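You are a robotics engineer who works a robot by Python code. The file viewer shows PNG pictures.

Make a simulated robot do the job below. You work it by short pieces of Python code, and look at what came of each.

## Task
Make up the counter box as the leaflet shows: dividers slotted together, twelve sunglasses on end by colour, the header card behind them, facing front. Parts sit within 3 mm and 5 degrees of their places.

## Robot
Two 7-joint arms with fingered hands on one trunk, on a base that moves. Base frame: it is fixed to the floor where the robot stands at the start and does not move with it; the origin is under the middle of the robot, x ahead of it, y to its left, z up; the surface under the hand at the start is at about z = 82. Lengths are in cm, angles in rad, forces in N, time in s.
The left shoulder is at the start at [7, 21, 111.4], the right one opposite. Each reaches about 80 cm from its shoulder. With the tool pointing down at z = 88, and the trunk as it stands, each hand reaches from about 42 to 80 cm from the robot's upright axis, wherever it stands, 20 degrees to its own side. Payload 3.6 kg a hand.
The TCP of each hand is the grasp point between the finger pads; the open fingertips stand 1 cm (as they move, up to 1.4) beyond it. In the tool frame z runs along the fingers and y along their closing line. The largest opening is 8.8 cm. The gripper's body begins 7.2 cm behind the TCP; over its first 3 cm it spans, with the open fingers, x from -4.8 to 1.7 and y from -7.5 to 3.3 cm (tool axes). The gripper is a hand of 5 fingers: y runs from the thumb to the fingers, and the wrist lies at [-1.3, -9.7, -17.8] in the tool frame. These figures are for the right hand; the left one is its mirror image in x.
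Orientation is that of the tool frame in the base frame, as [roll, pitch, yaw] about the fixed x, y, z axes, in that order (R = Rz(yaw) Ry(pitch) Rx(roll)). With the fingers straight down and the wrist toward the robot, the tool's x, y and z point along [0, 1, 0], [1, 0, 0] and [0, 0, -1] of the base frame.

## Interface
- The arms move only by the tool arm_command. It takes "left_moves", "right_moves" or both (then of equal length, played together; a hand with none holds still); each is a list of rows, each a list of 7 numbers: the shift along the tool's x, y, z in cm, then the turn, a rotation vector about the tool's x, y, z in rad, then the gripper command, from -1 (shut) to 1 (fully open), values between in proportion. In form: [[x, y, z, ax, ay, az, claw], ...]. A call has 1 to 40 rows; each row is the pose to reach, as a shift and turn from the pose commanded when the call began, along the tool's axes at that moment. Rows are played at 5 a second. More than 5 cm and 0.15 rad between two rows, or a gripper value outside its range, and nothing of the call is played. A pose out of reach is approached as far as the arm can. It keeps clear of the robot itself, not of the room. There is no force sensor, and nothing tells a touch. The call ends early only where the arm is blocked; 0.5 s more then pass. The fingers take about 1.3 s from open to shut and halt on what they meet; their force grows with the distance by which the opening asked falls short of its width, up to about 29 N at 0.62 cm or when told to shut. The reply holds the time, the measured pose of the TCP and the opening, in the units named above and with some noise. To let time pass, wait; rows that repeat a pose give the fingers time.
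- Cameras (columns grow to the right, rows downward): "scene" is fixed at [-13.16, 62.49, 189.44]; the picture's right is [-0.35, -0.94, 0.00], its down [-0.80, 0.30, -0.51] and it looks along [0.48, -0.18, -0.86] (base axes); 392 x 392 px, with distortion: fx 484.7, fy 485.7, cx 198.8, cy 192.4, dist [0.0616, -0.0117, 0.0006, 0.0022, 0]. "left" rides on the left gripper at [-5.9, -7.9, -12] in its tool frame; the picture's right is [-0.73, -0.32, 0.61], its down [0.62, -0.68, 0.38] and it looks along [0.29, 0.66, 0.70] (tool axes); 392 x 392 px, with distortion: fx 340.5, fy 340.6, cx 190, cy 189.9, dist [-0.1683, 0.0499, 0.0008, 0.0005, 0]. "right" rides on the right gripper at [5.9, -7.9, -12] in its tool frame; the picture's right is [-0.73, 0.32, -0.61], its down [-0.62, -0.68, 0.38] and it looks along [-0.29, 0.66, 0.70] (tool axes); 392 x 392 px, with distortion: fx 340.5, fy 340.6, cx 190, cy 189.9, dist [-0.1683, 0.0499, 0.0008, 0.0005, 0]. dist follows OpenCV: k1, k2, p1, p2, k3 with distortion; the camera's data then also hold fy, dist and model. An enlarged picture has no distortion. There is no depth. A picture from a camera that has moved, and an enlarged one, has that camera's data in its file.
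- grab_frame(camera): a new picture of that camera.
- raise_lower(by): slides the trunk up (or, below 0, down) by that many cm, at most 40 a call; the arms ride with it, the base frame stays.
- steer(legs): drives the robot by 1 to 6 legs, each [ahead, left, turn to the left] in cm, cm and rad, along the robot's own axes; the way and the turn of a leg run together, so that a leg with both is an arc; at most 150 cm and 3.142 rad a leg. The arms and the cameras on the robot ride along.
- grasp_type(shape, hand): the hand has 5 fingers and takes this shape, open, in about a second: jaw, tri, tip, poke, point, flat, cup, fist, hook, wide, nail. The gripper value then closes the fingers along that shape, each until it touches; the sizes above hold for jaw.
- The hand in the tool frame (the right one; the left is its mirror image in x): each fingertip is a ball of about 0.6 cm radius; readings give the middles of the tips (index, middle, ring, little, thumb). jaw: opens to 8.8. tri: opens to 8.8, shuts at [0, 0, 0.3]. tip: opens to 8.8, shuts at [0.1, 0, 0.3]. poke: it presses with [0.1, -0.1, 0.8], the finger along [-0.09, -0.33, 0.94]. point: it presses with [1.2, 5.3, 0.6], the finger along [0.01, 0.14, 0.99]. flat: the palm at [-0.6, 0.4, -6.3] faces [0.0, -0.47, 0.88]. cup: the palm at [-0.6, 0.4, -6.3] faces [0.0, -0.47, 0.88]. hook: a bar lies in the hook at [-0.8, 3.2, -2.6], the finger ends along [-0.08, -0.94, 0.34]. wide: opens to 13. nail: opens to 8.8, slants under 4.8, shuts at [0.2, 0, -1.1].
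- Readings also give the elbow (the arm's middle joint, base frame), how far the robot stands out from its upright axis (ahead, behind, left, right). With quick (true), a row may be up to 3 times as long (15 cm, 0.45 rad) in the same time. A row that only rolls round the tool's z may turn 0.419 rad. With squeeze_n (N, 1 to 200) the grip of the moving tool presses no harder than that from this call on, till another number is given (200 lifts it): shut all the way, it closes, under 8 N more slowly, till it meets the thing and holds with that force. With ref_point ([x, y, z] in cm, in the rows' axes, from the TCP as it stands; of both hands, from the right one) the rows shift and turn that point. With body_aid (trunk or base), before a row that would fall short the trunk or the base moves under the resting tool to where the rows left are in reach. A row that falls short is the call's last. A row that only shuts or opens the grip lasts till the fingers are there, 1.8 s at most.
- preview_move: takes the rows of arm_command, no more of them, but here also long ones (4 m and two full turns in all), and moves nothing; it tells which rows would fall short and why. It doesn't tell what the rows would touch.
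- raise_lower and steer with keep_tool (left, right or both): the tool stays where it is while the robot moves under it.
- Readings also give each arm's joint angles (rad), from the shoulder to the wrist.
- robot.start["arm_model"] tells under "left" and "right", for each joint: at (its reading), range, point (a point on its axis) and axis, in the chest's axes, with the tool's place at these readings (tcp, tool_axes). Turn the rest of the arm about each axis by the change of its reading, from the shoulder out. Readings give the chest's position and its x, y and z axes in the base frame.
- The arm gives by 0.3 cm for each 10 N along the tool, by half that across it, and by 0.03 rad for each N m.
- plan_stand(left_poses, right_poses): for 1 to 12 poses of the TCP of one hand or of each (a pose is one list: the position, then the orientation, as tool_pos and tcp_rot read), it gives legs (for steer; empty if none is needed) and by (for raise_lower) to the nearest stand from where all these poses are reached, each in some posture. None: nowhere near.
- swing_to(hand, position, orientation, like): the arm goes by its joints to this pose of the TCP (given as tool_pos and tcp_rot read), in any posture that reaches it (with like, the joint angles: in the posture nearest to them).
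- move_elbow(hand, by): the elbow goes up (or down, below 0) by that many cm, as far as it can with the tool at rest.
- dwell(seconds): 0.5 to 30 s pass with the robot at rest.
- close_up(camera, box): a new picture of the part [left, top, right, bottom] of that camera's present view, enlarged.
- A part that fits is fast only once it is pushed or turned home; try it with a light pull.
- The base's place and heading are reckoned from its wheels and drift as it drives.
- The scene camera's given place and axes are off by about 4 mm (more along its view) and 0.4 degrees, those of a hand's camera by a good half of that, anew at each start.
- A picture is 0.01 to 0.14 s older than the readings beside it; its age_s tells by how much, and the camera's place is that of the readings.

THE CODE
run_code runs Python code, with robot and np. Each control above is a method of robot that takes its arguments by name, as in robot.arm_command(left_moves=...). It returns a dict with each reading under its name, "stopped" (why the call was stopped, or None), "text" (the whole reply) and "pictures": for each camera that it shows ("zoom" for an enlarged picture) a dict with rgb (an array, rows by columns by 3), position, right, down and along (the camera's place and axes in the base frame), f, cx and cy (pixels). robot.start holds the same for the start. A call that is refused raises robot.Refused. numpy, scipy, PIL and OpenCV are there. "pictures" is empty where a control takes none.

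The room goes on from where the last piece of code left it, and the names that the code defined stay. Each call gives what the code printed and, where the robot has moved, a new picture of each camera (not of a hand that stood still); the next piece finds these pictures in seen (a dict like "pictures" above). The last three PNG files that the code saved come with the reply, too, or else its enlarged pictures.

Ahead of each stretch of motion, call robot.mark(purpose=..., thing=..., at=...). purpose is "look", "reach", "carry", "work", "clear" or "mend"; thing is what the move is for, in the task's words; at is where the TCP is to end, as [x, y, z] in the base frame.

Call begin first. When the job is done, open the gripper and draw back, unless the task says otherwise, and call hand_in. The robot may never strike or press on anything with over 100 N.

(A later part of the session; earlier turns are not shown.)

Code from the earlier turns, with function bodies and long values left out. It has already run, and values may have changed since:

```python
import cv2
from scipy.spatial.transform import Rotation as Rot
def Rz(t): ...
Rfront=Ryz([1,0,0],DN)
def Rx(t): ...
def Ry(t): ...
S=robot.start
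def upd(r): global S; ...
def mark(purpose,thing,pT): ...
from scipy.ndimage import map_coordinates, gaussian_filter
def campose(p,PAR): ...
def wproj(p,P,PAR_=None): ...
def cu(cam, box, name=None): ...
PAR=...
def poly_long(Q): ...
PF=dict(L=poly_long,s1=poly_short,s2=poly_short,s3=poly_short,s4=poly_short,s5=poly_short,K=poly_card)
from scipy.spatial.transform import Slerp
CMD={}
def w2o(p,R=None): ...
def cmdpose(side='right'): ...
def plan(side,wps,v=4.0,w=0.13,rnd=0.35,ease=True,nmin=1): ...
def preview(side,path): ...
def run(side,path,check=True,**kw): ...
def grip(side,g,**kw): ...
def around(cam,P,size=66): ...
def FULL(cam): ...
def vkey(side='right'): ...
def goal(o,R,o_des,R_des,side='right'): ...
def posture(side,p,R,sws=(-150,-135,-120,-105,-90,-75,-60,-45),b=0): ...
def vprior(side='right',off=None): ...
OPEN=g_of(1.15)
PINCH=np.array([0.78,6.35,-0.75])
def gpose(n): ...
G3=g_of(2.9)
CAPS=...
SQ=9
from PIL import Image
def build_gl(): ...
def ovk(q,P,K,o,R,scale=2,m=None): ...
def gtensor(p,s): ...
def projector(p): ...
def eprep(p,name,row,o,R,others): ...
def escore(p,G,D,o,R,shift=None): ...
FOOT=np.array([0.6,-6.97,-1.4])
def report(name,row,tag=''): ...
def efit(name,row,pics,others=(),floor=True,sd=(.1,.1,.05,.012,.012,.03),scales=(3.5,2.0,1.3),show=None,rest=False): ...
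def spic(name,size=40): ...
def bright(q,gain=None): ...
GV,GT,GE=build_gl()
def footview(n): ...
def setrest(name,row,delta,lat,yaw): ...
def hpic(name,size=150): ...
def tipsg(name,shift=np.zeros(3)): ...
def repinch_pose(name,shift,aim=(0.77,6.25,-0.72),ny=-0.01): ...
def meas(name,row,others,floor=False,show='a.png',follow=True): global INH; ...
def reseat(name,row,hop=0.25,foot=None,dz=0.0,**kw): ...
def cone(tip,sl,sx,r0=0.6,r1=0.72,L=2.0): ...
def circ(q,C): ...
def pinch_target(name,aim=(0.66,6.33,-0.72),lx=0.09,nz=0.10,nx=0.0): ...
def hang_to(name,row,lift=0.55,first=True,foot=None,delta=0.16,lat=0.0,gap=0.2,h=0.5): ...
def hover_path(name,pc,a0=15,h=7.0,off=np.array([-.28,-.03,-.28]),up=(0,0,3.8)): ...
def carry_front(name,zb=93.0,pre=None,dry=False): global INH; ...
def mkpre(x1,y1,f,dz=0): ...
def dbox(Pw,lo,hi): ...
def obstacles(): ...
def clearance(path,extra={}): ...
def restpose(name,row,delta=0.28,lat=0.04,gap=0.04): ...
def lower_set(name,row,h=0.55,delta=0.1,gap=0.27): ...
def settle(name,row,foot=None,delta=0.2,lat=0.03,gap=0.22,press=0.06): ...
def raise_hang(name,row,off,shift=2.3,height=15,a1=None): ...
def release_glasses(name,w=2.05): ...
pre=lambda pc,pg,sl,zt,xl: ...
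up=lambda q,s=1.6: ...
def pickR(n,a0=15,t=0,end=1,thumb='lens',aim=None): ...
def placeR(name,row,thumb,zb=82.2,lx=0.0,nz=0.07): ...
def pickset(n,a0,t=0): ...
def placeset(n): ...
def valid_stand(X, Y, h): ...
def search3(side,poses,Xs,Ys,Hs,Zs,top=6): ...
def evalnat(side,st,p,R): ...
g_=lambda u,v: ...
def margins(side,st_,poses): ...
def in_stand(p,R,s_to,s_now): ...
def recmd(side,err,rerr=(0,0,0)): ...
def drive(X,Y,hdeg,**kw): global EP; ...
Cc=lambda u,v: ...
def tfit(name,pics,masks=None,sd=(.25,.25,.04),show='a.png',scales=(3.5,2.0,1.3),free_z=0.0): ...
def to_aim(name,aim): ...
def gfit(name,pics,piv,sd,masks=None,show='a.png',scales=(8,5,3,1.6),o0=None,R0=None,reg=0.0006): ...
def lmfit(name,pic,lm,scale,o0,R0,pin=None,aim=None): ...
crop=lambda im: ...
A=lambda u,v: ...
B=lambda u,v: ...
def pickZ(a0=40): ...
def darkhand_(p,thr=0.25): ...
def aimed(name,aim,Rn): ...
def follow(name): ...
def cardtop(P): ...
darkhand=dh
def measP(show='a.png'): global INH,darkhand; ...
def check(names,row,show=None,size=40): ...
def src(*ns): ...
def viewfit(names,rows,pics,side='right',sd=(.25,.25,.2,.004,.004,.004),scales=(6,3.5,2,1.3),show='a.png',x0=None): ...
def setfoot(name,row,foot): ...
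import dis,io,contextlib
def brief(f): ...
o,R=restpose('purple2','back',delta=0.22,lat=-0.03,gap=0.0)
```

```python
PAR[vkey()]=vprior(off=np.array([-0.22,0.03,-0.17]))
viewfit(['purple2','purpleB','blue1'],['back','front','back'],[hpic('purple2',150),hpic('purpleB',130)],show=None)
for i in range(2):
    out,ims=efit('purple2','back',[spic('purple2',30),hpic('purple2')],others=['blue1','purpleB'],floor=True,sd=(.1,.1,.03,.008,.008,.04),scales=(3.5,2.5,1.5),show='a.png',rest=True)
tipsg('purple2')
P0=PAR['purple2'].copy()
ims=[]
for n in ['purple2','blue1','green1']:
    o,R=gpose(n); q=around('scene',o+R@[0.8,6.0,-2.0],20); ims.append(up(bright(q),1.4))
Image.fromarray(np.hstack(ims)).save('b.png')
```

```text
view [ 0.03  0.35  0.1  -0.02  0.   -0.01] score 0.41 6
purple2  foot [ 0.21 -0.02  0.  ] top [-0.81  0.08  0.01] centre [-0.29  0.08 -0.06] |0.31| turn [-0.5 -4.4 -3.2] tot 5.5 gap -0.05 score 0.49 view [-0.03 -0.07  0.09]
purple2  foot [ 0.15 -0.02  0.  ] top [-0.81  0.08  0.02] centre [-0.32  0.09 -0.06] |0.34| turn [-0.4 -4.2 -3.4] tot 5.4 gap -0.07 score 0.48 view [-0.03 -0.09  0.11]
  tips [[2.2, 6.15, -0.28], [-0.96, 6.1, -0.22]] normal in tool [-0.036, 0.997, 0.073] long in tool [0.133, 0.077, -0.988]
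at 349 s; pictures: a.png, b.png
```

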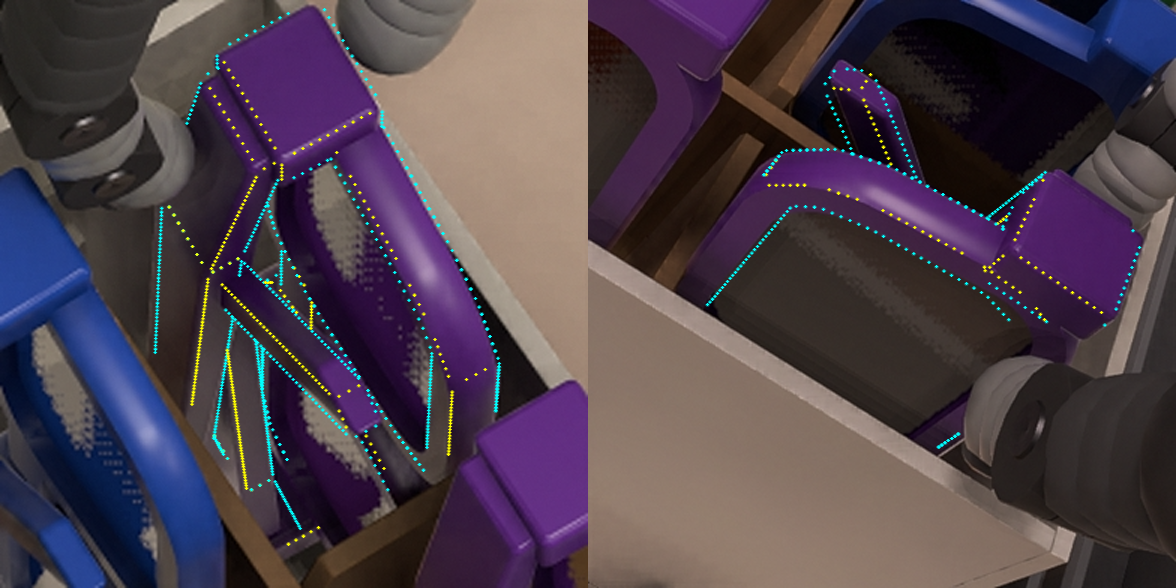

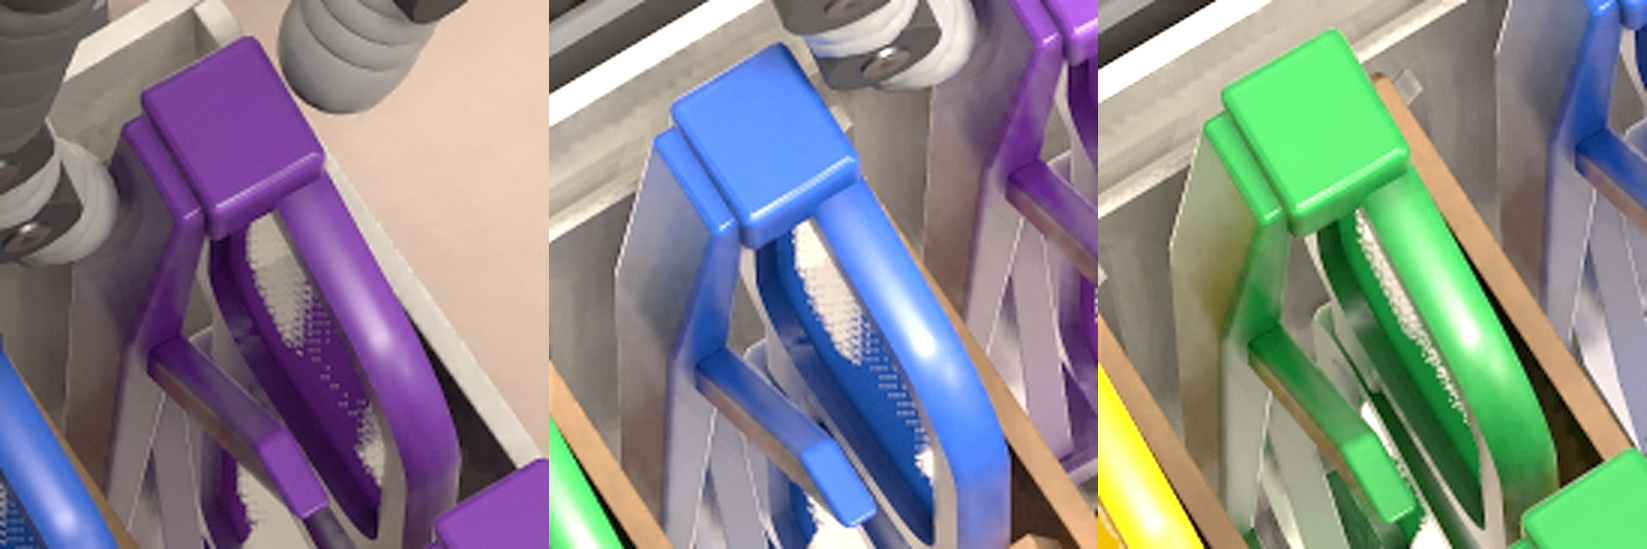

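```python
o,R=gpose('purple2'); uv=wproj(FULL('scene'),o+[-1.0,0.8,1.0])[0]; BOXP=[int(uv[0]-15),int(uv[1]-15),int(uv[0]+15),int(uv[1]+15)]
q0=cu('scene',BOXP); upd(robot.dwell(seconds=3)); q1=cu('scene',BOXP)
d=np.abs(gaussian_filter(q0['rgb'].astype(float),(1,1,0))-gaussian_filter(q1['rgb'].astype(float),(1,1,0)))
Image.fromarray(np.hstack([up(bright(q0),1.4),up(bright(q1),1.4),cv2.resize(np.clip(d*6,0,255).astype(np.uint8),None,fx=1.4,fy=1.4)])).save('a.png')
print(PF['Lh'] if 'Lh' in PF else None); print(np.round(poly_long(PAR),2))
```

```text
<function poly_long at 0x7f0121c4d620>
[[-10.36   0.  ]
 [ -7.72   0.  ]
 [ -7.38  -0.51]
 [ -7.38  -4.71]
 [ -7.    -4.71]
 [ -7.    -0.51]
 [ -6.66   0.  ]
 [ -4.12   0.  ]
 [ -3.78  -0.51]
 [ -3.78  -4.71]
 [ -3.4   -4.71]
 [ -3.4   -0.51]
 [ -3.06   0.  ]
 [ -0.53   0.  ]
 [ -0.19  -0.51]
 [ -0.19  -4.71]
 [  0.19  -4.71]
 [  0.19  -0.51]
 [  0.53   0.  ]
 [  3.06   0.  ]
 [  3.4   -0.51]
 [  3.4   -4.71]
 [  3.78  -4.71]
 [  3.78  -0.51]
 [  4.12   0.  ]
 [  6.66   0.  ]
 [  7.    -0.51]
 [  7.    -4.71]
 [  7.38  -4.71]
 [  7.38  -0.51]
 [  7.72   0.  ]
 [ 10.36   0.  ]
 [ 10.57  -0.21]
 [ 10.57  -9.15]
 [ 10.36  -9.36]
 [-10.36  -9.36]
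 [-10.57  -9.15]
 [-10.57  -0.21]]
at 352 s; pictures: scene, a.png
```

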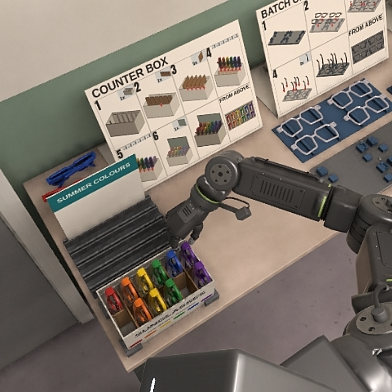

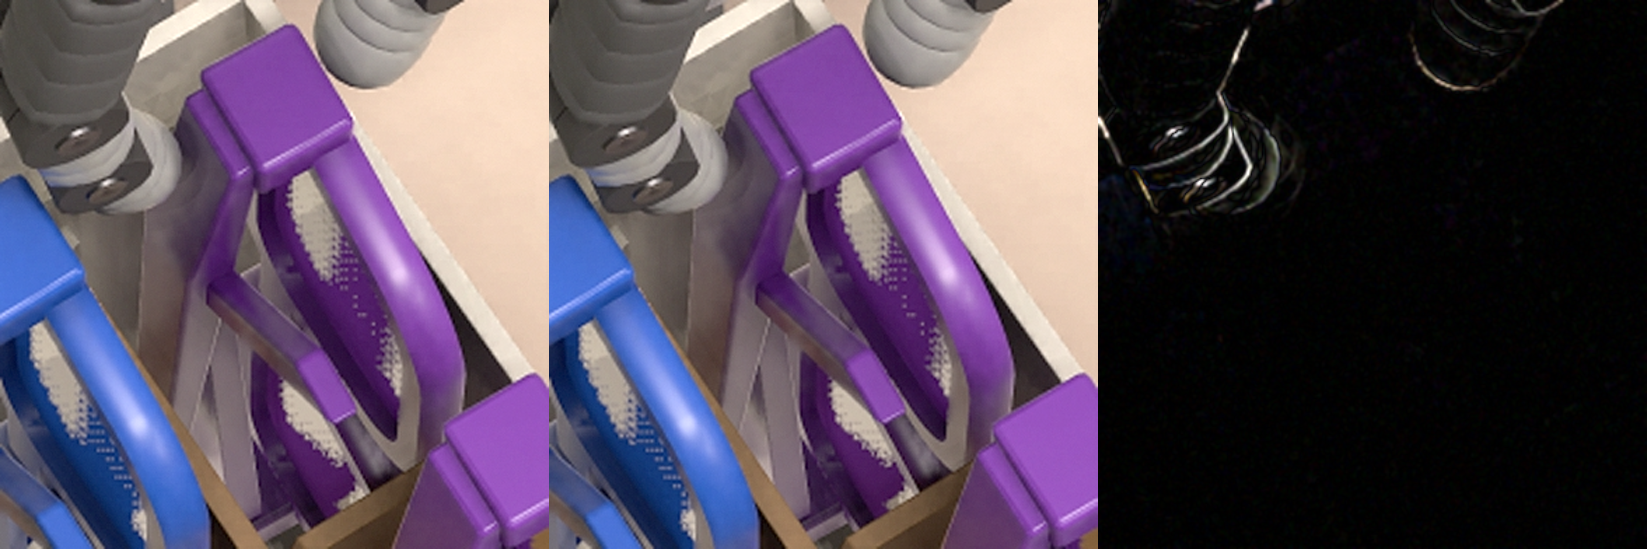

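```python
pc,Rc,g=cmdpose(); pn=pc+[-0.5,0.14,0.0]; Rn=Rz(0.017)@Rc
mark('mend','purple sunglasses in the back row',pn)
run('right',[(pc+(pn-pc)*0.6,Rz(0.01)@Rc,g),(pn,Rn,g)])
q1=cu('scene',BOXP)
grip('right',-1,squeeze_n=7)
q2=cu('scene',BOXP)
out,ims=efit('purple2','back',[spic('purple2',30),spic('purple2',40)],others=['blue1','purpleB'],floor=True,sd=(.15,.15,.03,.012,.012,.05),scales=(5,3.5,2.5,1.5),show='a.png')
Image.fromarray(np.hstack([up(bright(q1),1.4),up(bright(q2),1.4),footview('purple2')])).save('b.png')
```

```text
t 352.9 rows 2 at [38.65, 42.24, 95.3] err [-0.1, 0.18, -0.59] rot [-0.003, -0.006, -0.001] w 1.98 q [0.69, 0.8, -0.92, 1.57, 1.68, -1.19, -1.13]
t 354.1 rows 1 at [38.66, 42.23, 95.3] err [-0.1, 0.17, -0.59] rot [-0.001, -0.004, -0.001] w 1.25 q [0.69, 0.8, -0.92, 1.57, 1.68, -1.19, -1.13]
purple2  foot [ 0.02 -0.22  0.01] top [-0.85 -0.01  0.02] centre [-0.43 -0.09 -0.05] |0.44| turn [-0.9 -3.8 -1.2] tot 4.0 gap -0.12 score 0.44
at 354 s; pictures: scene, right, a.png, b.png
```

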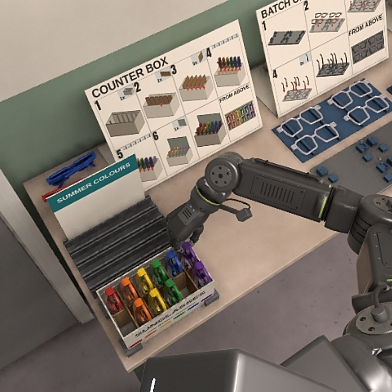

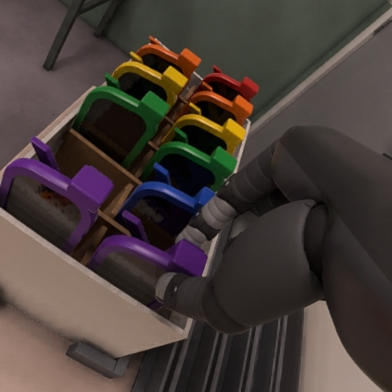

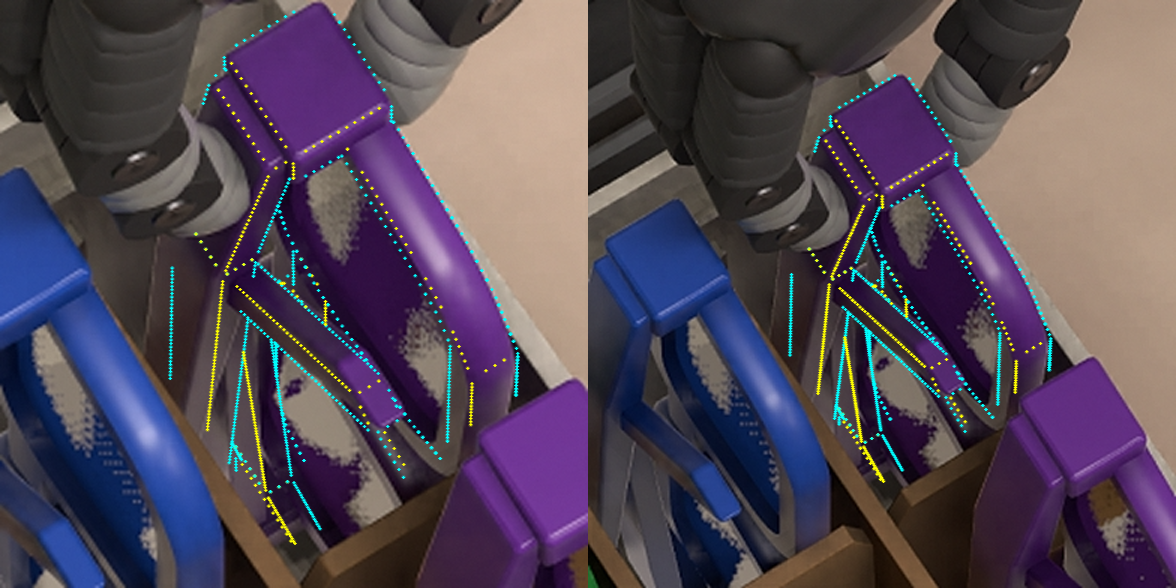

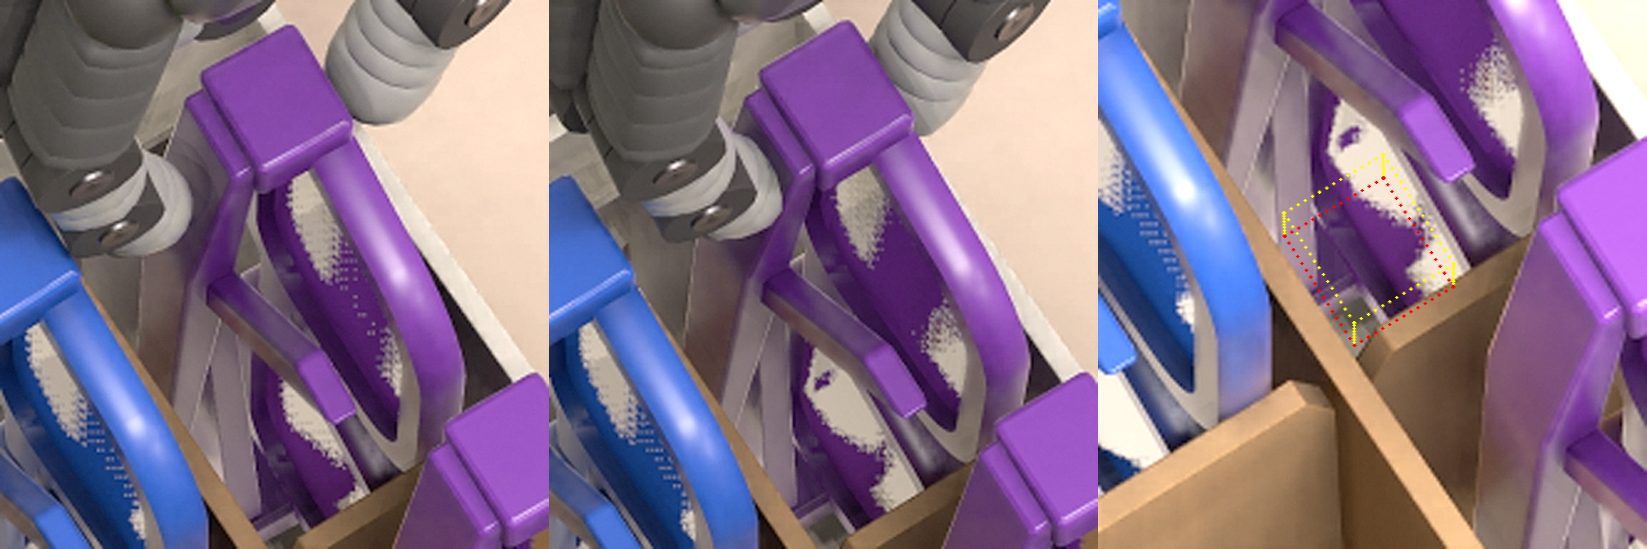

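```python
res=[]
for f0,y0 in ((0.4,0.0),(0.5,0.02),(0.3,0.02)):
    o,R=restpose('purple2','back',delta=f0,lat=-0.03,gap=0.05); pin=o+R@PINCH; dR=Rz(y0); PAR['purple2']=np.r_[pin+dR@(o-pin),Rot.from_matrix(dR@R).as_rotvec()]
    out,ims=efit('purple2','back',[spic('purple2',30),spic('purple2',40)],others=['blue1','purpleB'],floor=True,sd=(.06,.06,.03,.005,.005,.03),scales=(2.5,1.5),show='a.png')
Image.fromarray(footview('purple2')).save('b.png')
```

```text
purple2  foot [0.46 0.04 0.  ] top [-0.85 -0.01  0.  ] centre [-0.22  0.02 -0.08] |0.24| turn [ 0.2 -5.6 -0. ] tot 5.6 gap 0.04 score 0.53
purple2  foot [0.49 0.03 0.  ] top [-0.84 -0.01  0.  ] centre [-0.2   0.01 -0.09] |0.22| turn [ 0.2 -5.7 -0.2] tot 5.7 gap 0.05 score 0.53
purple2  foot [0.43 0.04 0.  ] top [-0.78 -0.    0.01] centre [-0.2   0.01 -0.07] |0.21| turn [ 0.2 -5.2  0.2] tot 5.2 gap 0.08 score 0.52
at 354 s; pictures: a.png, b.png
```

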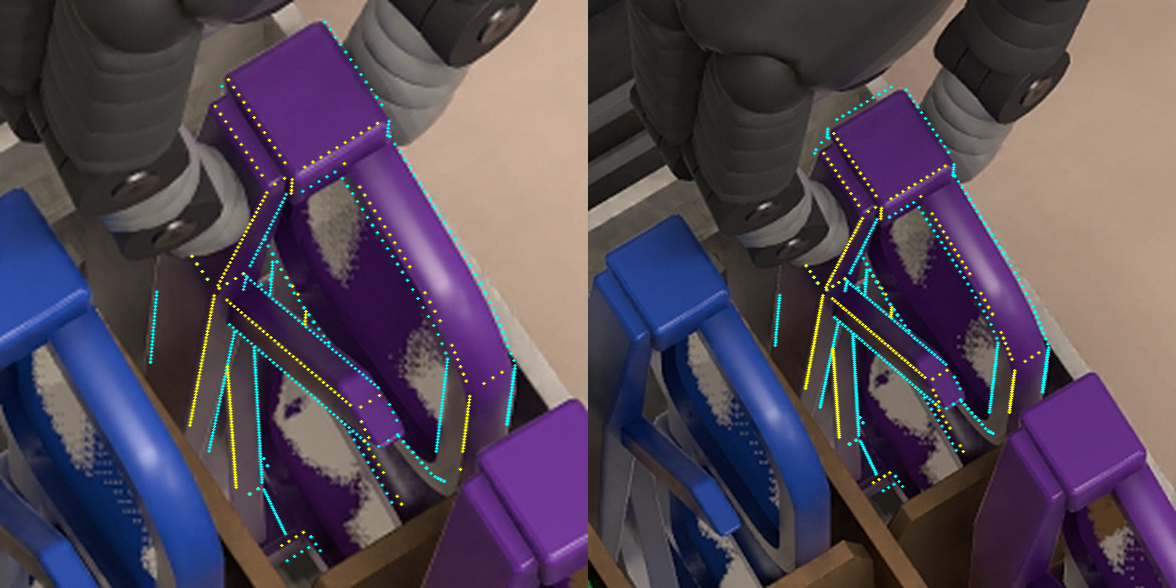

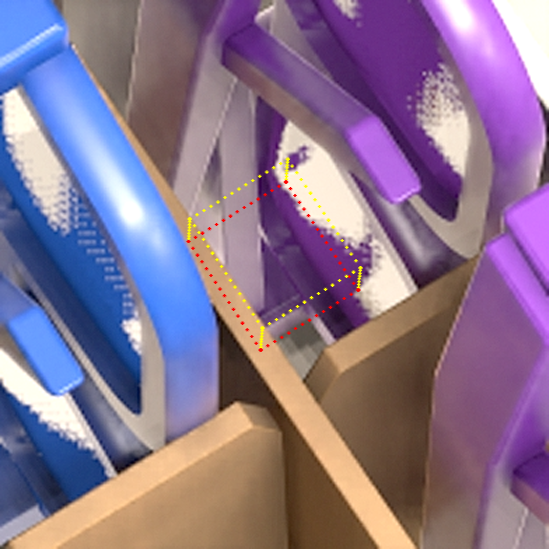

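```python
def reseat2(name,row,side='right',hop=0.3,foot=None,dz=0.0,tilt=0.0,yaw=0.0,rkw={},**kw):
    if foot is not None: setfoot(name,row,foot)
    o,R=gpose(name); od,Rd=restpose(name,row,**kw); f=od+Rd@FOOT; Rd=Rz(yaw)@Rx(-tilt/13.3)@Rd; od=f-Rd@FOOT
    pg,Rg_=goal(o,R,od,Rd,side); pc,Rc,_=cmdpose(side); pg=pg+[0,0,dz]
    print('  move',(pg-pc).round(2),Rot.from_matrix(Rg_@Rc.T).as_rotvec().round(3).tolist()); sl=Slerp([0,1],Rot.from_matrix([Rc,Rg_]))
    if hop: run(side,[(pc+(pg-pc)*0.4+[0,0,hop],sl(0.25).as_matrix(),-1),(pg+[0,0,hop],Rg_,-1),(pg+[0,0,hop*0.5],Rg_,-1),(pg,Rg_,-1)],**rkw)
    else: run(side,[(pc+(pg-pc)*0.6,sl(0.6).as_matrix(),-1),(pg,Rg_,-1)],**rkw)
    PAR[name]=np.r_[od,Rot.from_matrix(Rd).as_rotvec()]
o,R=restpose('purple2','back',delta=0.46,lat=0.03,gap=0.04); PAR['purple2']=np.r_[o,Rot.from_matrix(R).as_rotvec()]
out,ims=efit('purple2','back',[spic('purple2',30),spic('purple2',40)],others=['blue1','purpleB'],floor=True,sd=(.06,.06,.03,.005,.005,.03),scales=(2.5,1.5))
PAR[vkey()]=vprior(off=np.array([-0.22,0.03,-0.17]))
reseat2('purple2','back',hop=0.35,foot=(0.47,0.03),tilt=0.13,yaw=0.008,delta=0.18,lat=-0.03,gap=0.14,rkw=dict(squeeze_n=9))
out,ims=efit('purple2','back',[spic('purple2',30),spic('purple2',40)],others=['blue1','purpleB'],floor=True,sd=(.08,.08,.03,.008,.008,.03),scales=(3.5,2.5,1.5),show='a.png')
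Image.fromarray(footview('purple2')).save('b.png')
```

```text
purple2  foot [0.48 0.02 0.  ] top [-0.84 -0.01  0.  ] centre [-0.2   0.01 -0.09] |0.22| turn [ 0.1 -5.7 -0.2] tot 5.7 gap 0.05 score 0.53
  move [0.33 0.11 0.01] [-0.013, 0.046, 0.011]
t 355.3 rows 4 at [39.04, 42.34, 95.39] err [-0.05, 0.18, -0.52] rot [-0.003, -0.006, -0.004] w 1.09 q [0.76, 0.78, -1.0, 1.51, 1.72, -1.21, -1.13]
purple2  foot [ 0.42 -0.12  0.01] top [-0.55  0.07  0.02] centre [-0.09 -0.03 -0.06] |0.11| turn [-0.8 -4.2  0.4] tot 4.2 gap 0.23 score 0.51
at 355 s; pictures: scene, right, a.png, b.png
```

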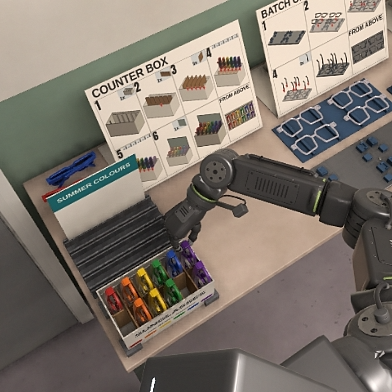

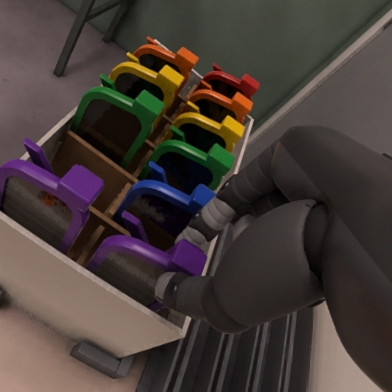

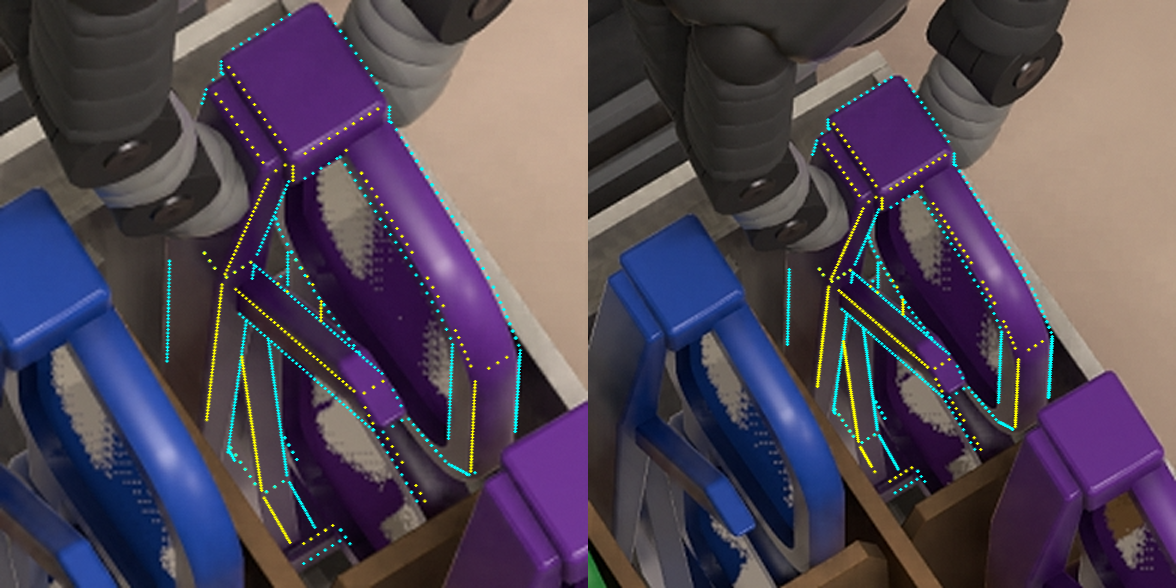

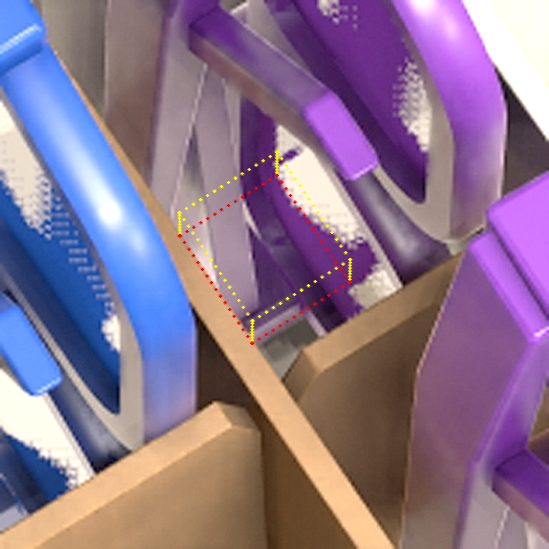

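```python
PAR[vkey()]=vprior(off=np.array([-0.22,0.03,-0.17]))
reseat2('purple2','back',hop=0.35,foot=(0.42,-0.09),tilt=0.12,yaw=0.008,delta=0.18,lat=-0.04,gap=0.12,dz=-0.06)
out,ims=efit('purple2','back',[spic('purple2',30),spic('purple2',40)],others=['blue1','purpleB'],floor=True,sd=(.08,.08,.03,.008,.008,.03),scales=(3.5,2.5,1.5),show='a.png')
Image.fromarray(footview('purple2')).save('b.png')
```

```text
move [-0.    0.01 -0.06] [0.003, 0.018, 0.002]
t 356.3 rows 4 at [39.03, 42.43, 95.36] err [-0.06, 0.26, -0.48] rot [-0.004, -0.002, 0.005] w 1.09 q [0.76, 0.77, -1.0, 1.49, 1.73, -1.23, -1.13]
purple2  foot [ 0.14 -0.02  0.01] top [-0.57  0.17  0.02] centre [-0.24  0.06 -0.04] |0.25| turn [-0.8 -3.   1.3] tot 3.4 gap 0.13 score 0.54
at 356 s; pictures: scene, a.png, b.png
```

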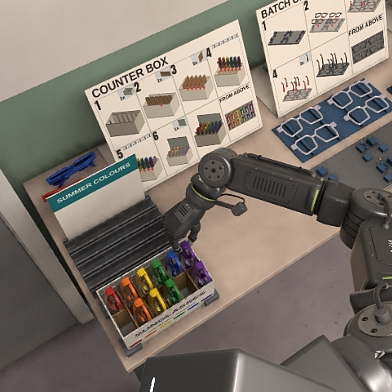

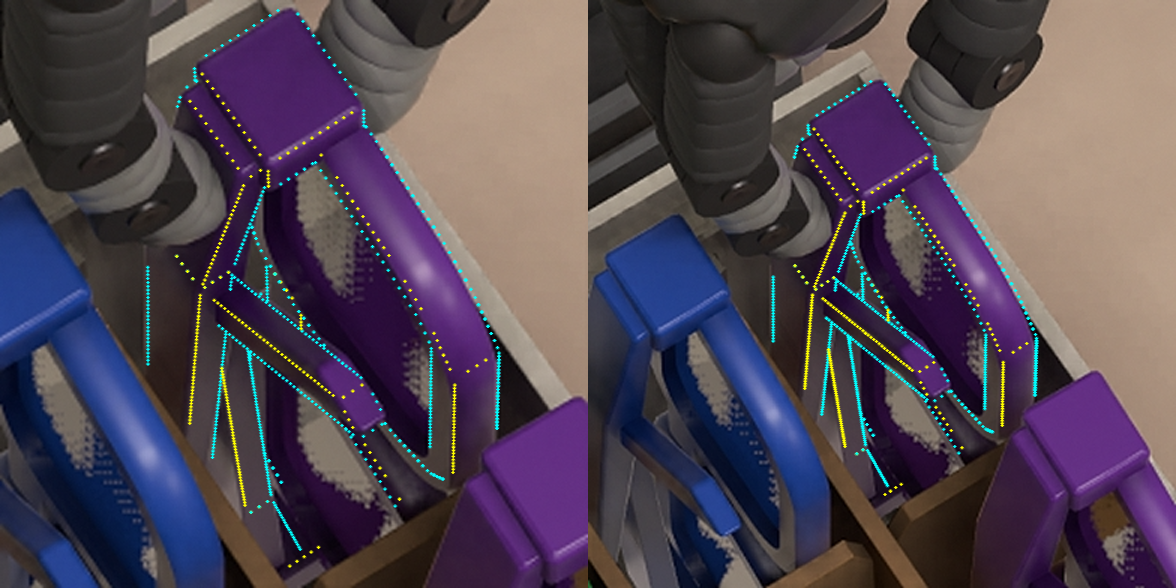

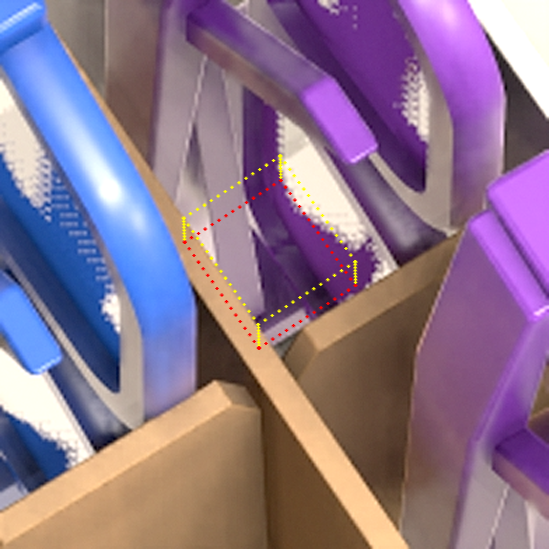

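```python
pc=release_glasses('purple2',w=2.0)
o,R=restpose('purple2','back',delta=0.16,lat=-0.02,gap=0.0); f=o+R@FOOT; R=Rx(-0.12/13.3)@R; PAR['purple2']=np.r_[f-R@FOOT,Rot.from_matrix(R).as_rotvec()]
out,ims=efit('purple2','back',[spic('purple2',30),spic('purple2',40)],others=['blue1','purpleB'],floor=True,sd=(.1,.1,.03,.008,.008,.05),scales=(3.5,2.5,1.5),show='a.png',rest=True)
Image.fromarray(footview('purple2')).save('b.png')
```

```text
t 357.9 rows 1 at [39.02, 42.42, 95.33] err [-0.06, 0.25, -0.51] rot [-0.006, -0.002, 0.003] w 1.80 q [0.76, 0.77, -1.0, 1.49, 1.73, -1.23, -1.13]
purple2  foot [ 0.13 -0.03  0.01] top [-0.71  0.12  0.02] centre [-0.32  0.03 -0.05] |0.32| turn [-0.6 -3.6  1. ] tot 3.8 gap 0.03 score 0.53
at 358 s; pictures: scene, right, a.png, b.png
```

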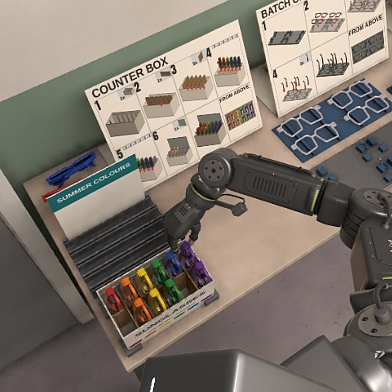

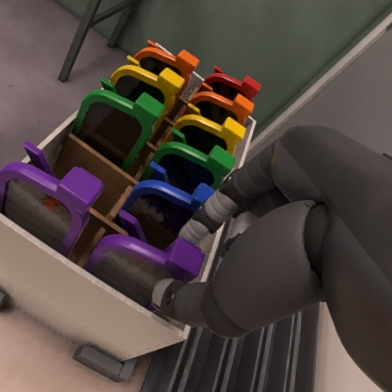

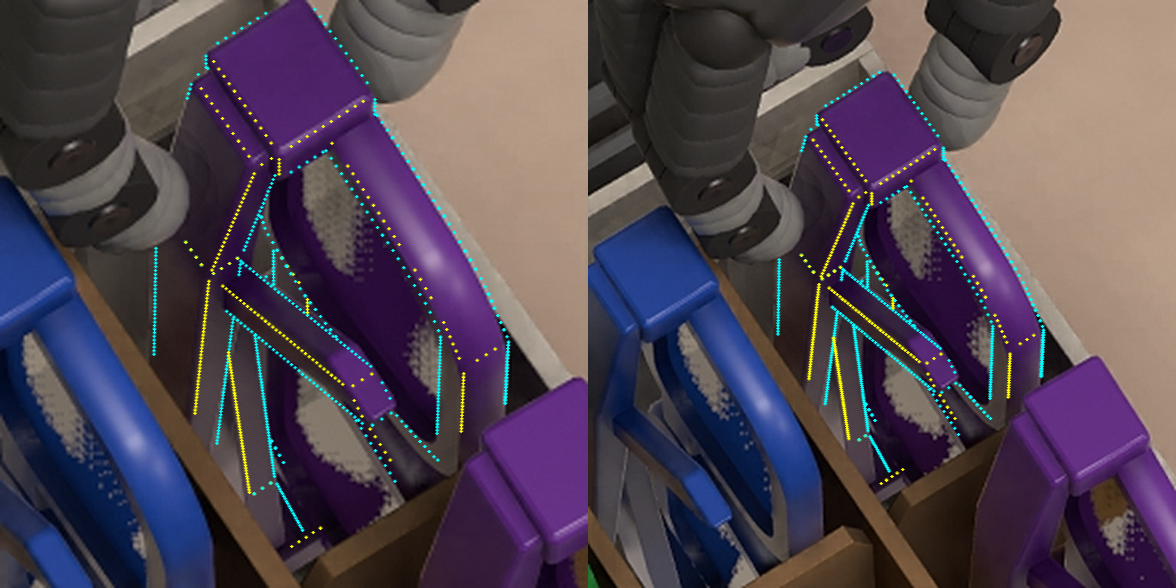

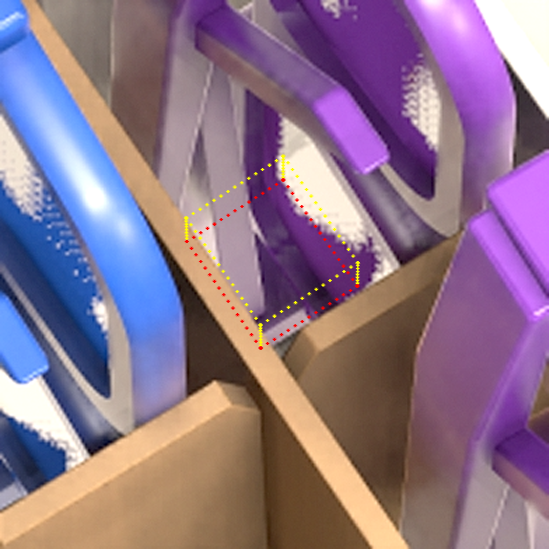

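```python
PB=PAR['blue1'].copy(); report('blue1','back')
out,ims=efit('blue1','back',[spic('blue1',30),spic('blue1',40)],others=['green1','green2'],floor=True,sd=(.15,.25,.03,.02,.012,.06),scales=(6,3.5,2.5,1.5),show='a.png')
q=cu('scene',[BOXP[0]-14,BOXP[1],BOXP[2]-14,BOXP[3]])
Image.fromarray(np.hstack([up(bright(q),2),up(bright(hpic('blue1',110)),2)])).save('b.png'); print(S['right_fingertips'])
```

```text
blue1    foot [ 0.1  -0.01  0.01] top [-0.73  0.11  0.02] centre [-0.33  0.05 -0.05] |0.33| turn [-0.5 -3.6 -0.3] tot 3.6 gap 0.00 
blue1    foot [-0.07  0.17  0.01] top [-0.71  0.28  0.02] centre [-0.41  0.23 -0.03] |0.47| turn [-0.5 -2.7  0.2] tot 2.8 gap -0.04 score 0.50
[[-0.07, 1.62, 0.39], [-0.66, -0.46, -4.14], [-2.04, -0.64, -4.67], [-3.06, -0.66, -5.29], [0.08, -1.67, 0.33]]
at 358 s; pictures: a.png, b.png
```

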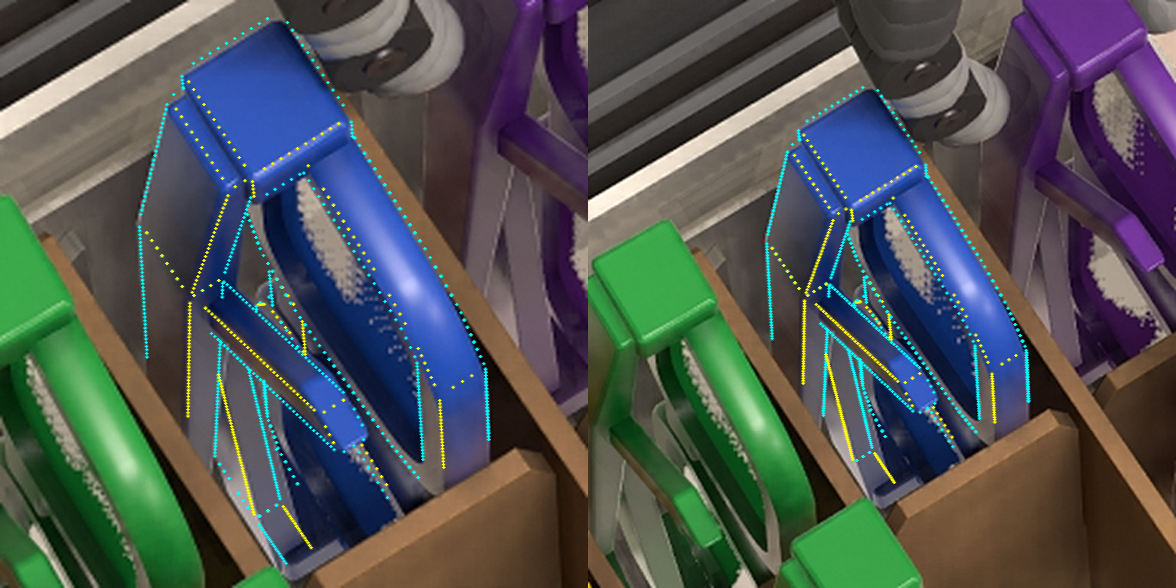

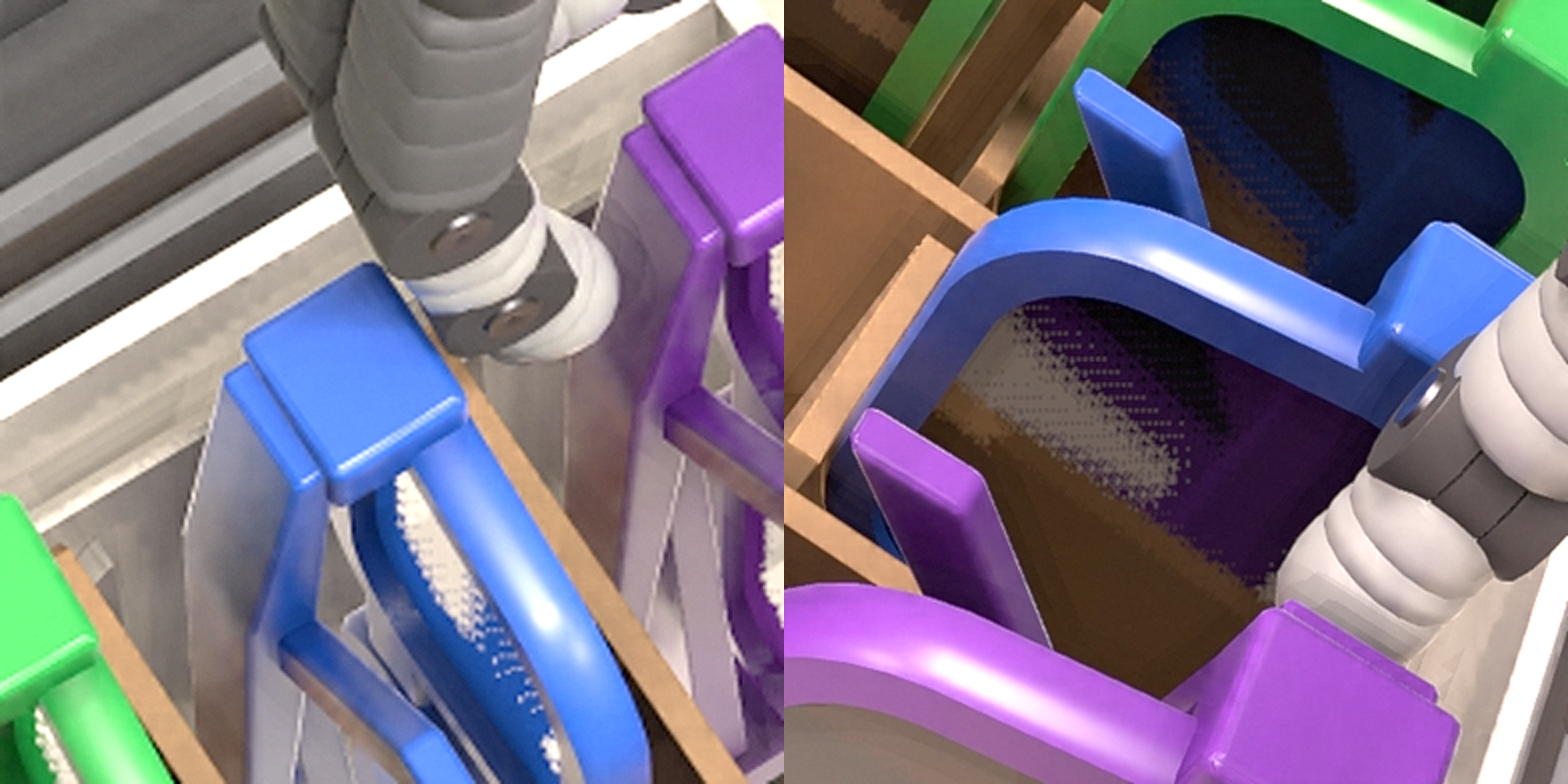

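```python
P1=PAR['blue1'].copy(); PAR['blue1']=PB.copy(); a=footview('blue1'); PAR['blue1']=P1; b=footview('blue1')
setfoot('blue1','back',(0.1,0.0))
out,ims=efit('blue1','back',[spic('blue1',30),spic('blue1',40)],others=['green1','green2'],floor=True,sd=(.05,.05,.03,.004,.004,.04),scales=(2.5,1.5),show='a.png')
Image.fromarray(np.hstack([a,b,footview('blue1')])).save('b.png')
```

```text
blue1    foot [ 0.16 -0.03  0.02] top [-0.72  0.31  0.02] centre [-0.3   0.14 -0.05] |0.34| turn [-1.4 -3.8  0.5] tot 4.1 gap 0.03 score 0.54
at 358 s; pictures: a.png, b.png
```

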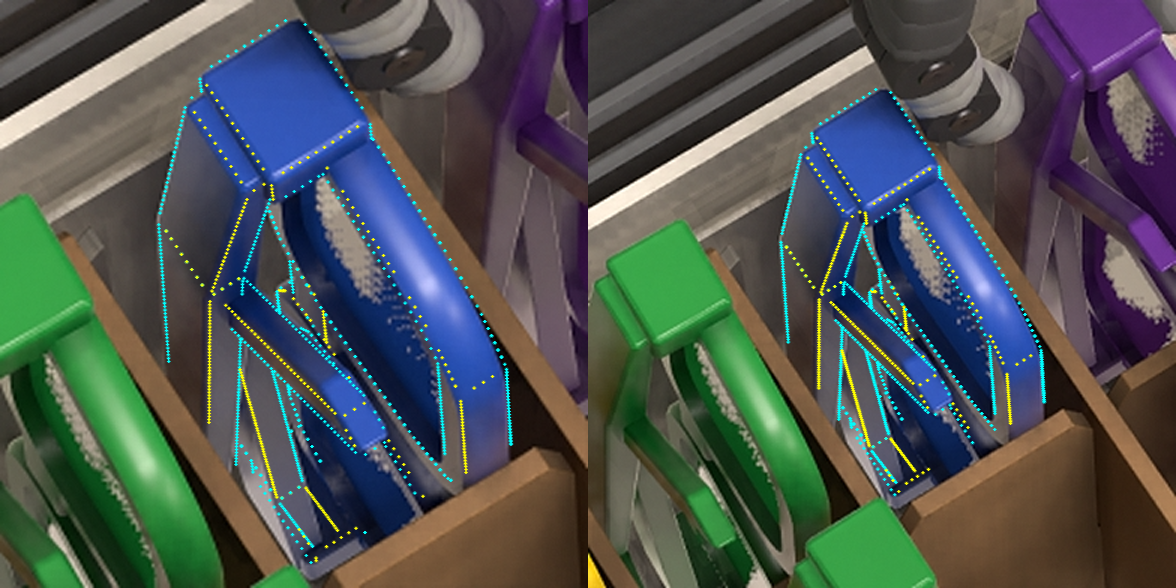

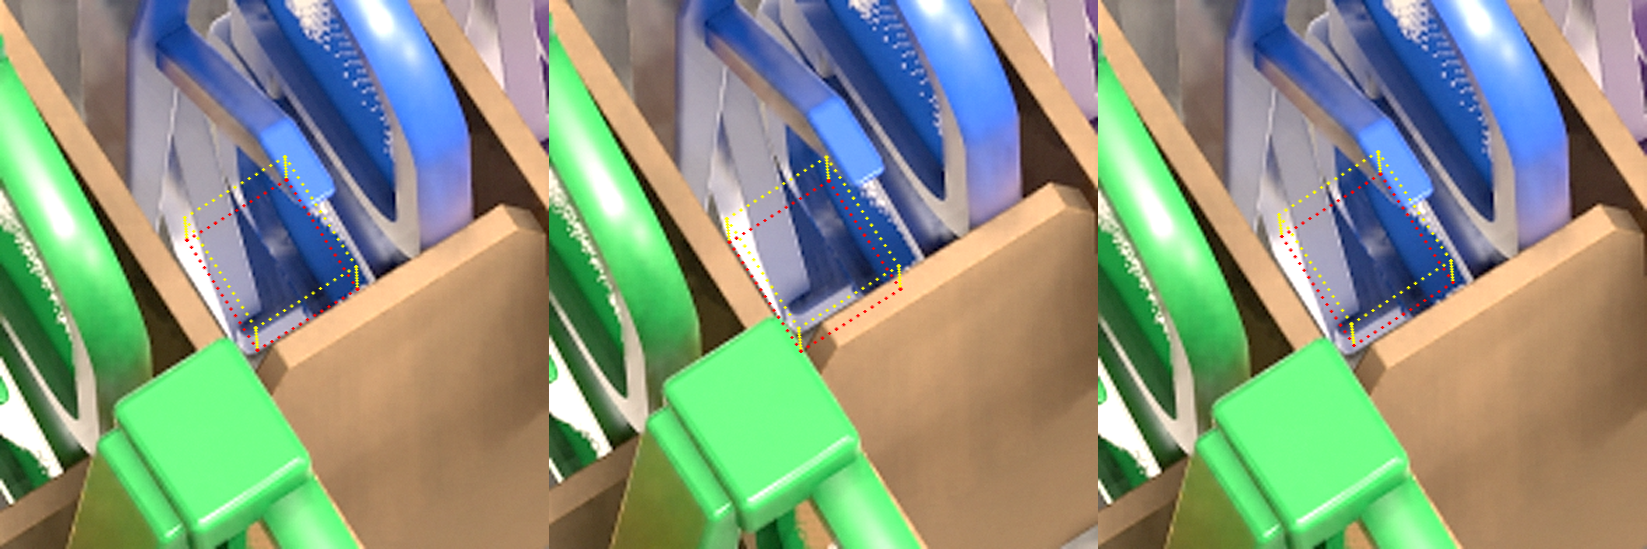

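```python
pc,Rc,g=cmdpose(); RK=Ry(0.03)@Rfront; pK=np.array([60.93-0.05-0.12,51.5,102.13-1.15])-np.array([-0.22,0.03,-0.2])
ph=pK-RK[:,2]*4.6; sl=Slerp([0,1],Rot.from_matrix([Rc,RK]))
p0=pc+[0.0,-0.24,0.1]
head=[(pc+[0,-0.1,0.0],Rc,g),(pc+[0,-0.2,0.05],Rc,g),(pc+[0,-0.25,0.35],Rc,g),(pc+[0.02,-0.25,1.2],Rc,g)]
save=CMD['right']; CMD['right']=(*w2o(head[-1][0],Rc),g)
tail=plan('right',[(pc+[0.2,-0.2,5.0],None,None),([48,46,105.5],sl(0.5).as_matrix(),None),(ph,RK,None)],v=[2.0,3.5,3.5],w=0.145)
CMD['right']=save
path=head+tail; print(len(path)); print(np.array([np.r_[p,Rot.from_matrix(R@Rc.T).as_rotvec()[2]] for p,R,_ in path]).round(2)); print(preview('right',path))
posture('right',pK,RK)
```

```text
19
[[ 39.09  42.07  95.85   0.  ]
 [ 39.09  41.97  95.9    0.  ]
 [ 39.09  41.92  96.2    0.  ]
 [ 39.11  41.92  97.05   0.  ]
 [ 39.14  41.93  97.68   0.  ]
 [ 39.22  41.95  99.42   0.  ]
 [ 39.79  42.21 100.97  -0.05]
 [ 41.19  42.85 101.86  -0.17]
 [ 42.7   43.55 102.67  -0.31]
 [ 44.21  44.25 103.48  -0.44]
 [ 45.72  44.94 104.28  -0.58]
 [ 47.27  45.66 105.09  -0.72]
 [ 49.16  46.48 105.51  -0.86]
 [ 51.42  47.42 105.57  -0.99]
 [ 53.69  48.37 105.62  -1.13]
 [ 55.96  49.32 105.67  -1.27]
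 [ 58.27  50.28 105.72  -1.4 ]
 [ 60.36  51.15 105.76  -1.53]
 [ 61.12  51.47 105.78  -1.58]]
every row is in reach
  sw -150 [ 1.74 -0.02 -2.62  0.96  1.79 -0.48  1.09] [ 30.  40. 135.] -0.06
  sw -135 [ 1.67  0.08 -2.39  0.96  1.54 -0.6   1.11] [ 30.  37. 133.] 0.18
  sw -120 [ 1.58  0.15 -2.14  0.96  1.33 -0.72  1.09] [ 30.  35. 131.] 0.42
  sw -105 [ 1.47  0.2  -1.89  0.96  1.14 -0.84  1.03] [ 29.  34. 129.] 0.58
  sw -90 [ 1.35  0.23 -1.63  0.96  0.96 -0.94  0.95] [ 29.  34. 126.] 0.47
  sw -75 [ 1.23  0.22 -1.37  0.96  0.78 -1.04  0.85] [ 28.  34. 123.] 0.38
  sw -60 [ 1.12  0.18 -1.11  0.96  0.6  -1.12  0.75] [ 27.  35. 120.] 0.3
  sw -45 [ 1.02  0.11 -0.86  0.96  0.41 -1.18  0.63] [ 26.  36. 118.] 0.24
at 358 s; pictures: scene
```

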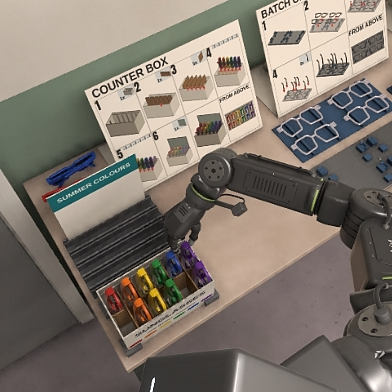

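```python
mark('clear','purple sunglasses',path[5][0]); run('right',path[:6])
PAR['blue1']=PB.copy()
out,i1=efit('blue1','back',[spic('blue1',30),spic('blue1',40)],others=['green1','green2'],floor=True,sd=(.06,.08,.03,.008,.005,.05),scales=(3.5,2.5,1.5),rest=True)
out,i2=efit('purple2','back',[spic('purple2',30),spic('purple2',40)],others=['blue1','purpleB'],floor=True,sd=(.06,.08,.03,.008,.005,.05),scales=(3.5,2.5,1.5),rest=True)
Image.fromarray(np.hstack([i1[0],i2[0]])).save('a.png')
```

```text
t 359.7 rows 6 at [38.98, 42.16, 98.86] err [-0.24, 0.21, -0.56] rot [-0.006, -0.002, 0.003] w 1.80 q [0.84, 0.82, -1.04, 1.56, 1.79, -1.24, -1.07]
blue1    foot [ 0.13 -0.02  0.02] top [-0.73  0.29  0.02] centre [-0.32  0.13 -0.05] |0.35| turn [-1.3 -3.7  0.3] tot 3.9 gap 0.02 score 0.54
purple2  foot [ 0.12 -0.03  0.01] top [-0.7   0.12  0.02] centre [-0.32  0.03 -0.05] |0.32| turn [-0.6 -3.5  0.9] tot 3.7 gap 0.03 score 0.52
at 360 s; pictures: scene, right, a.png
```

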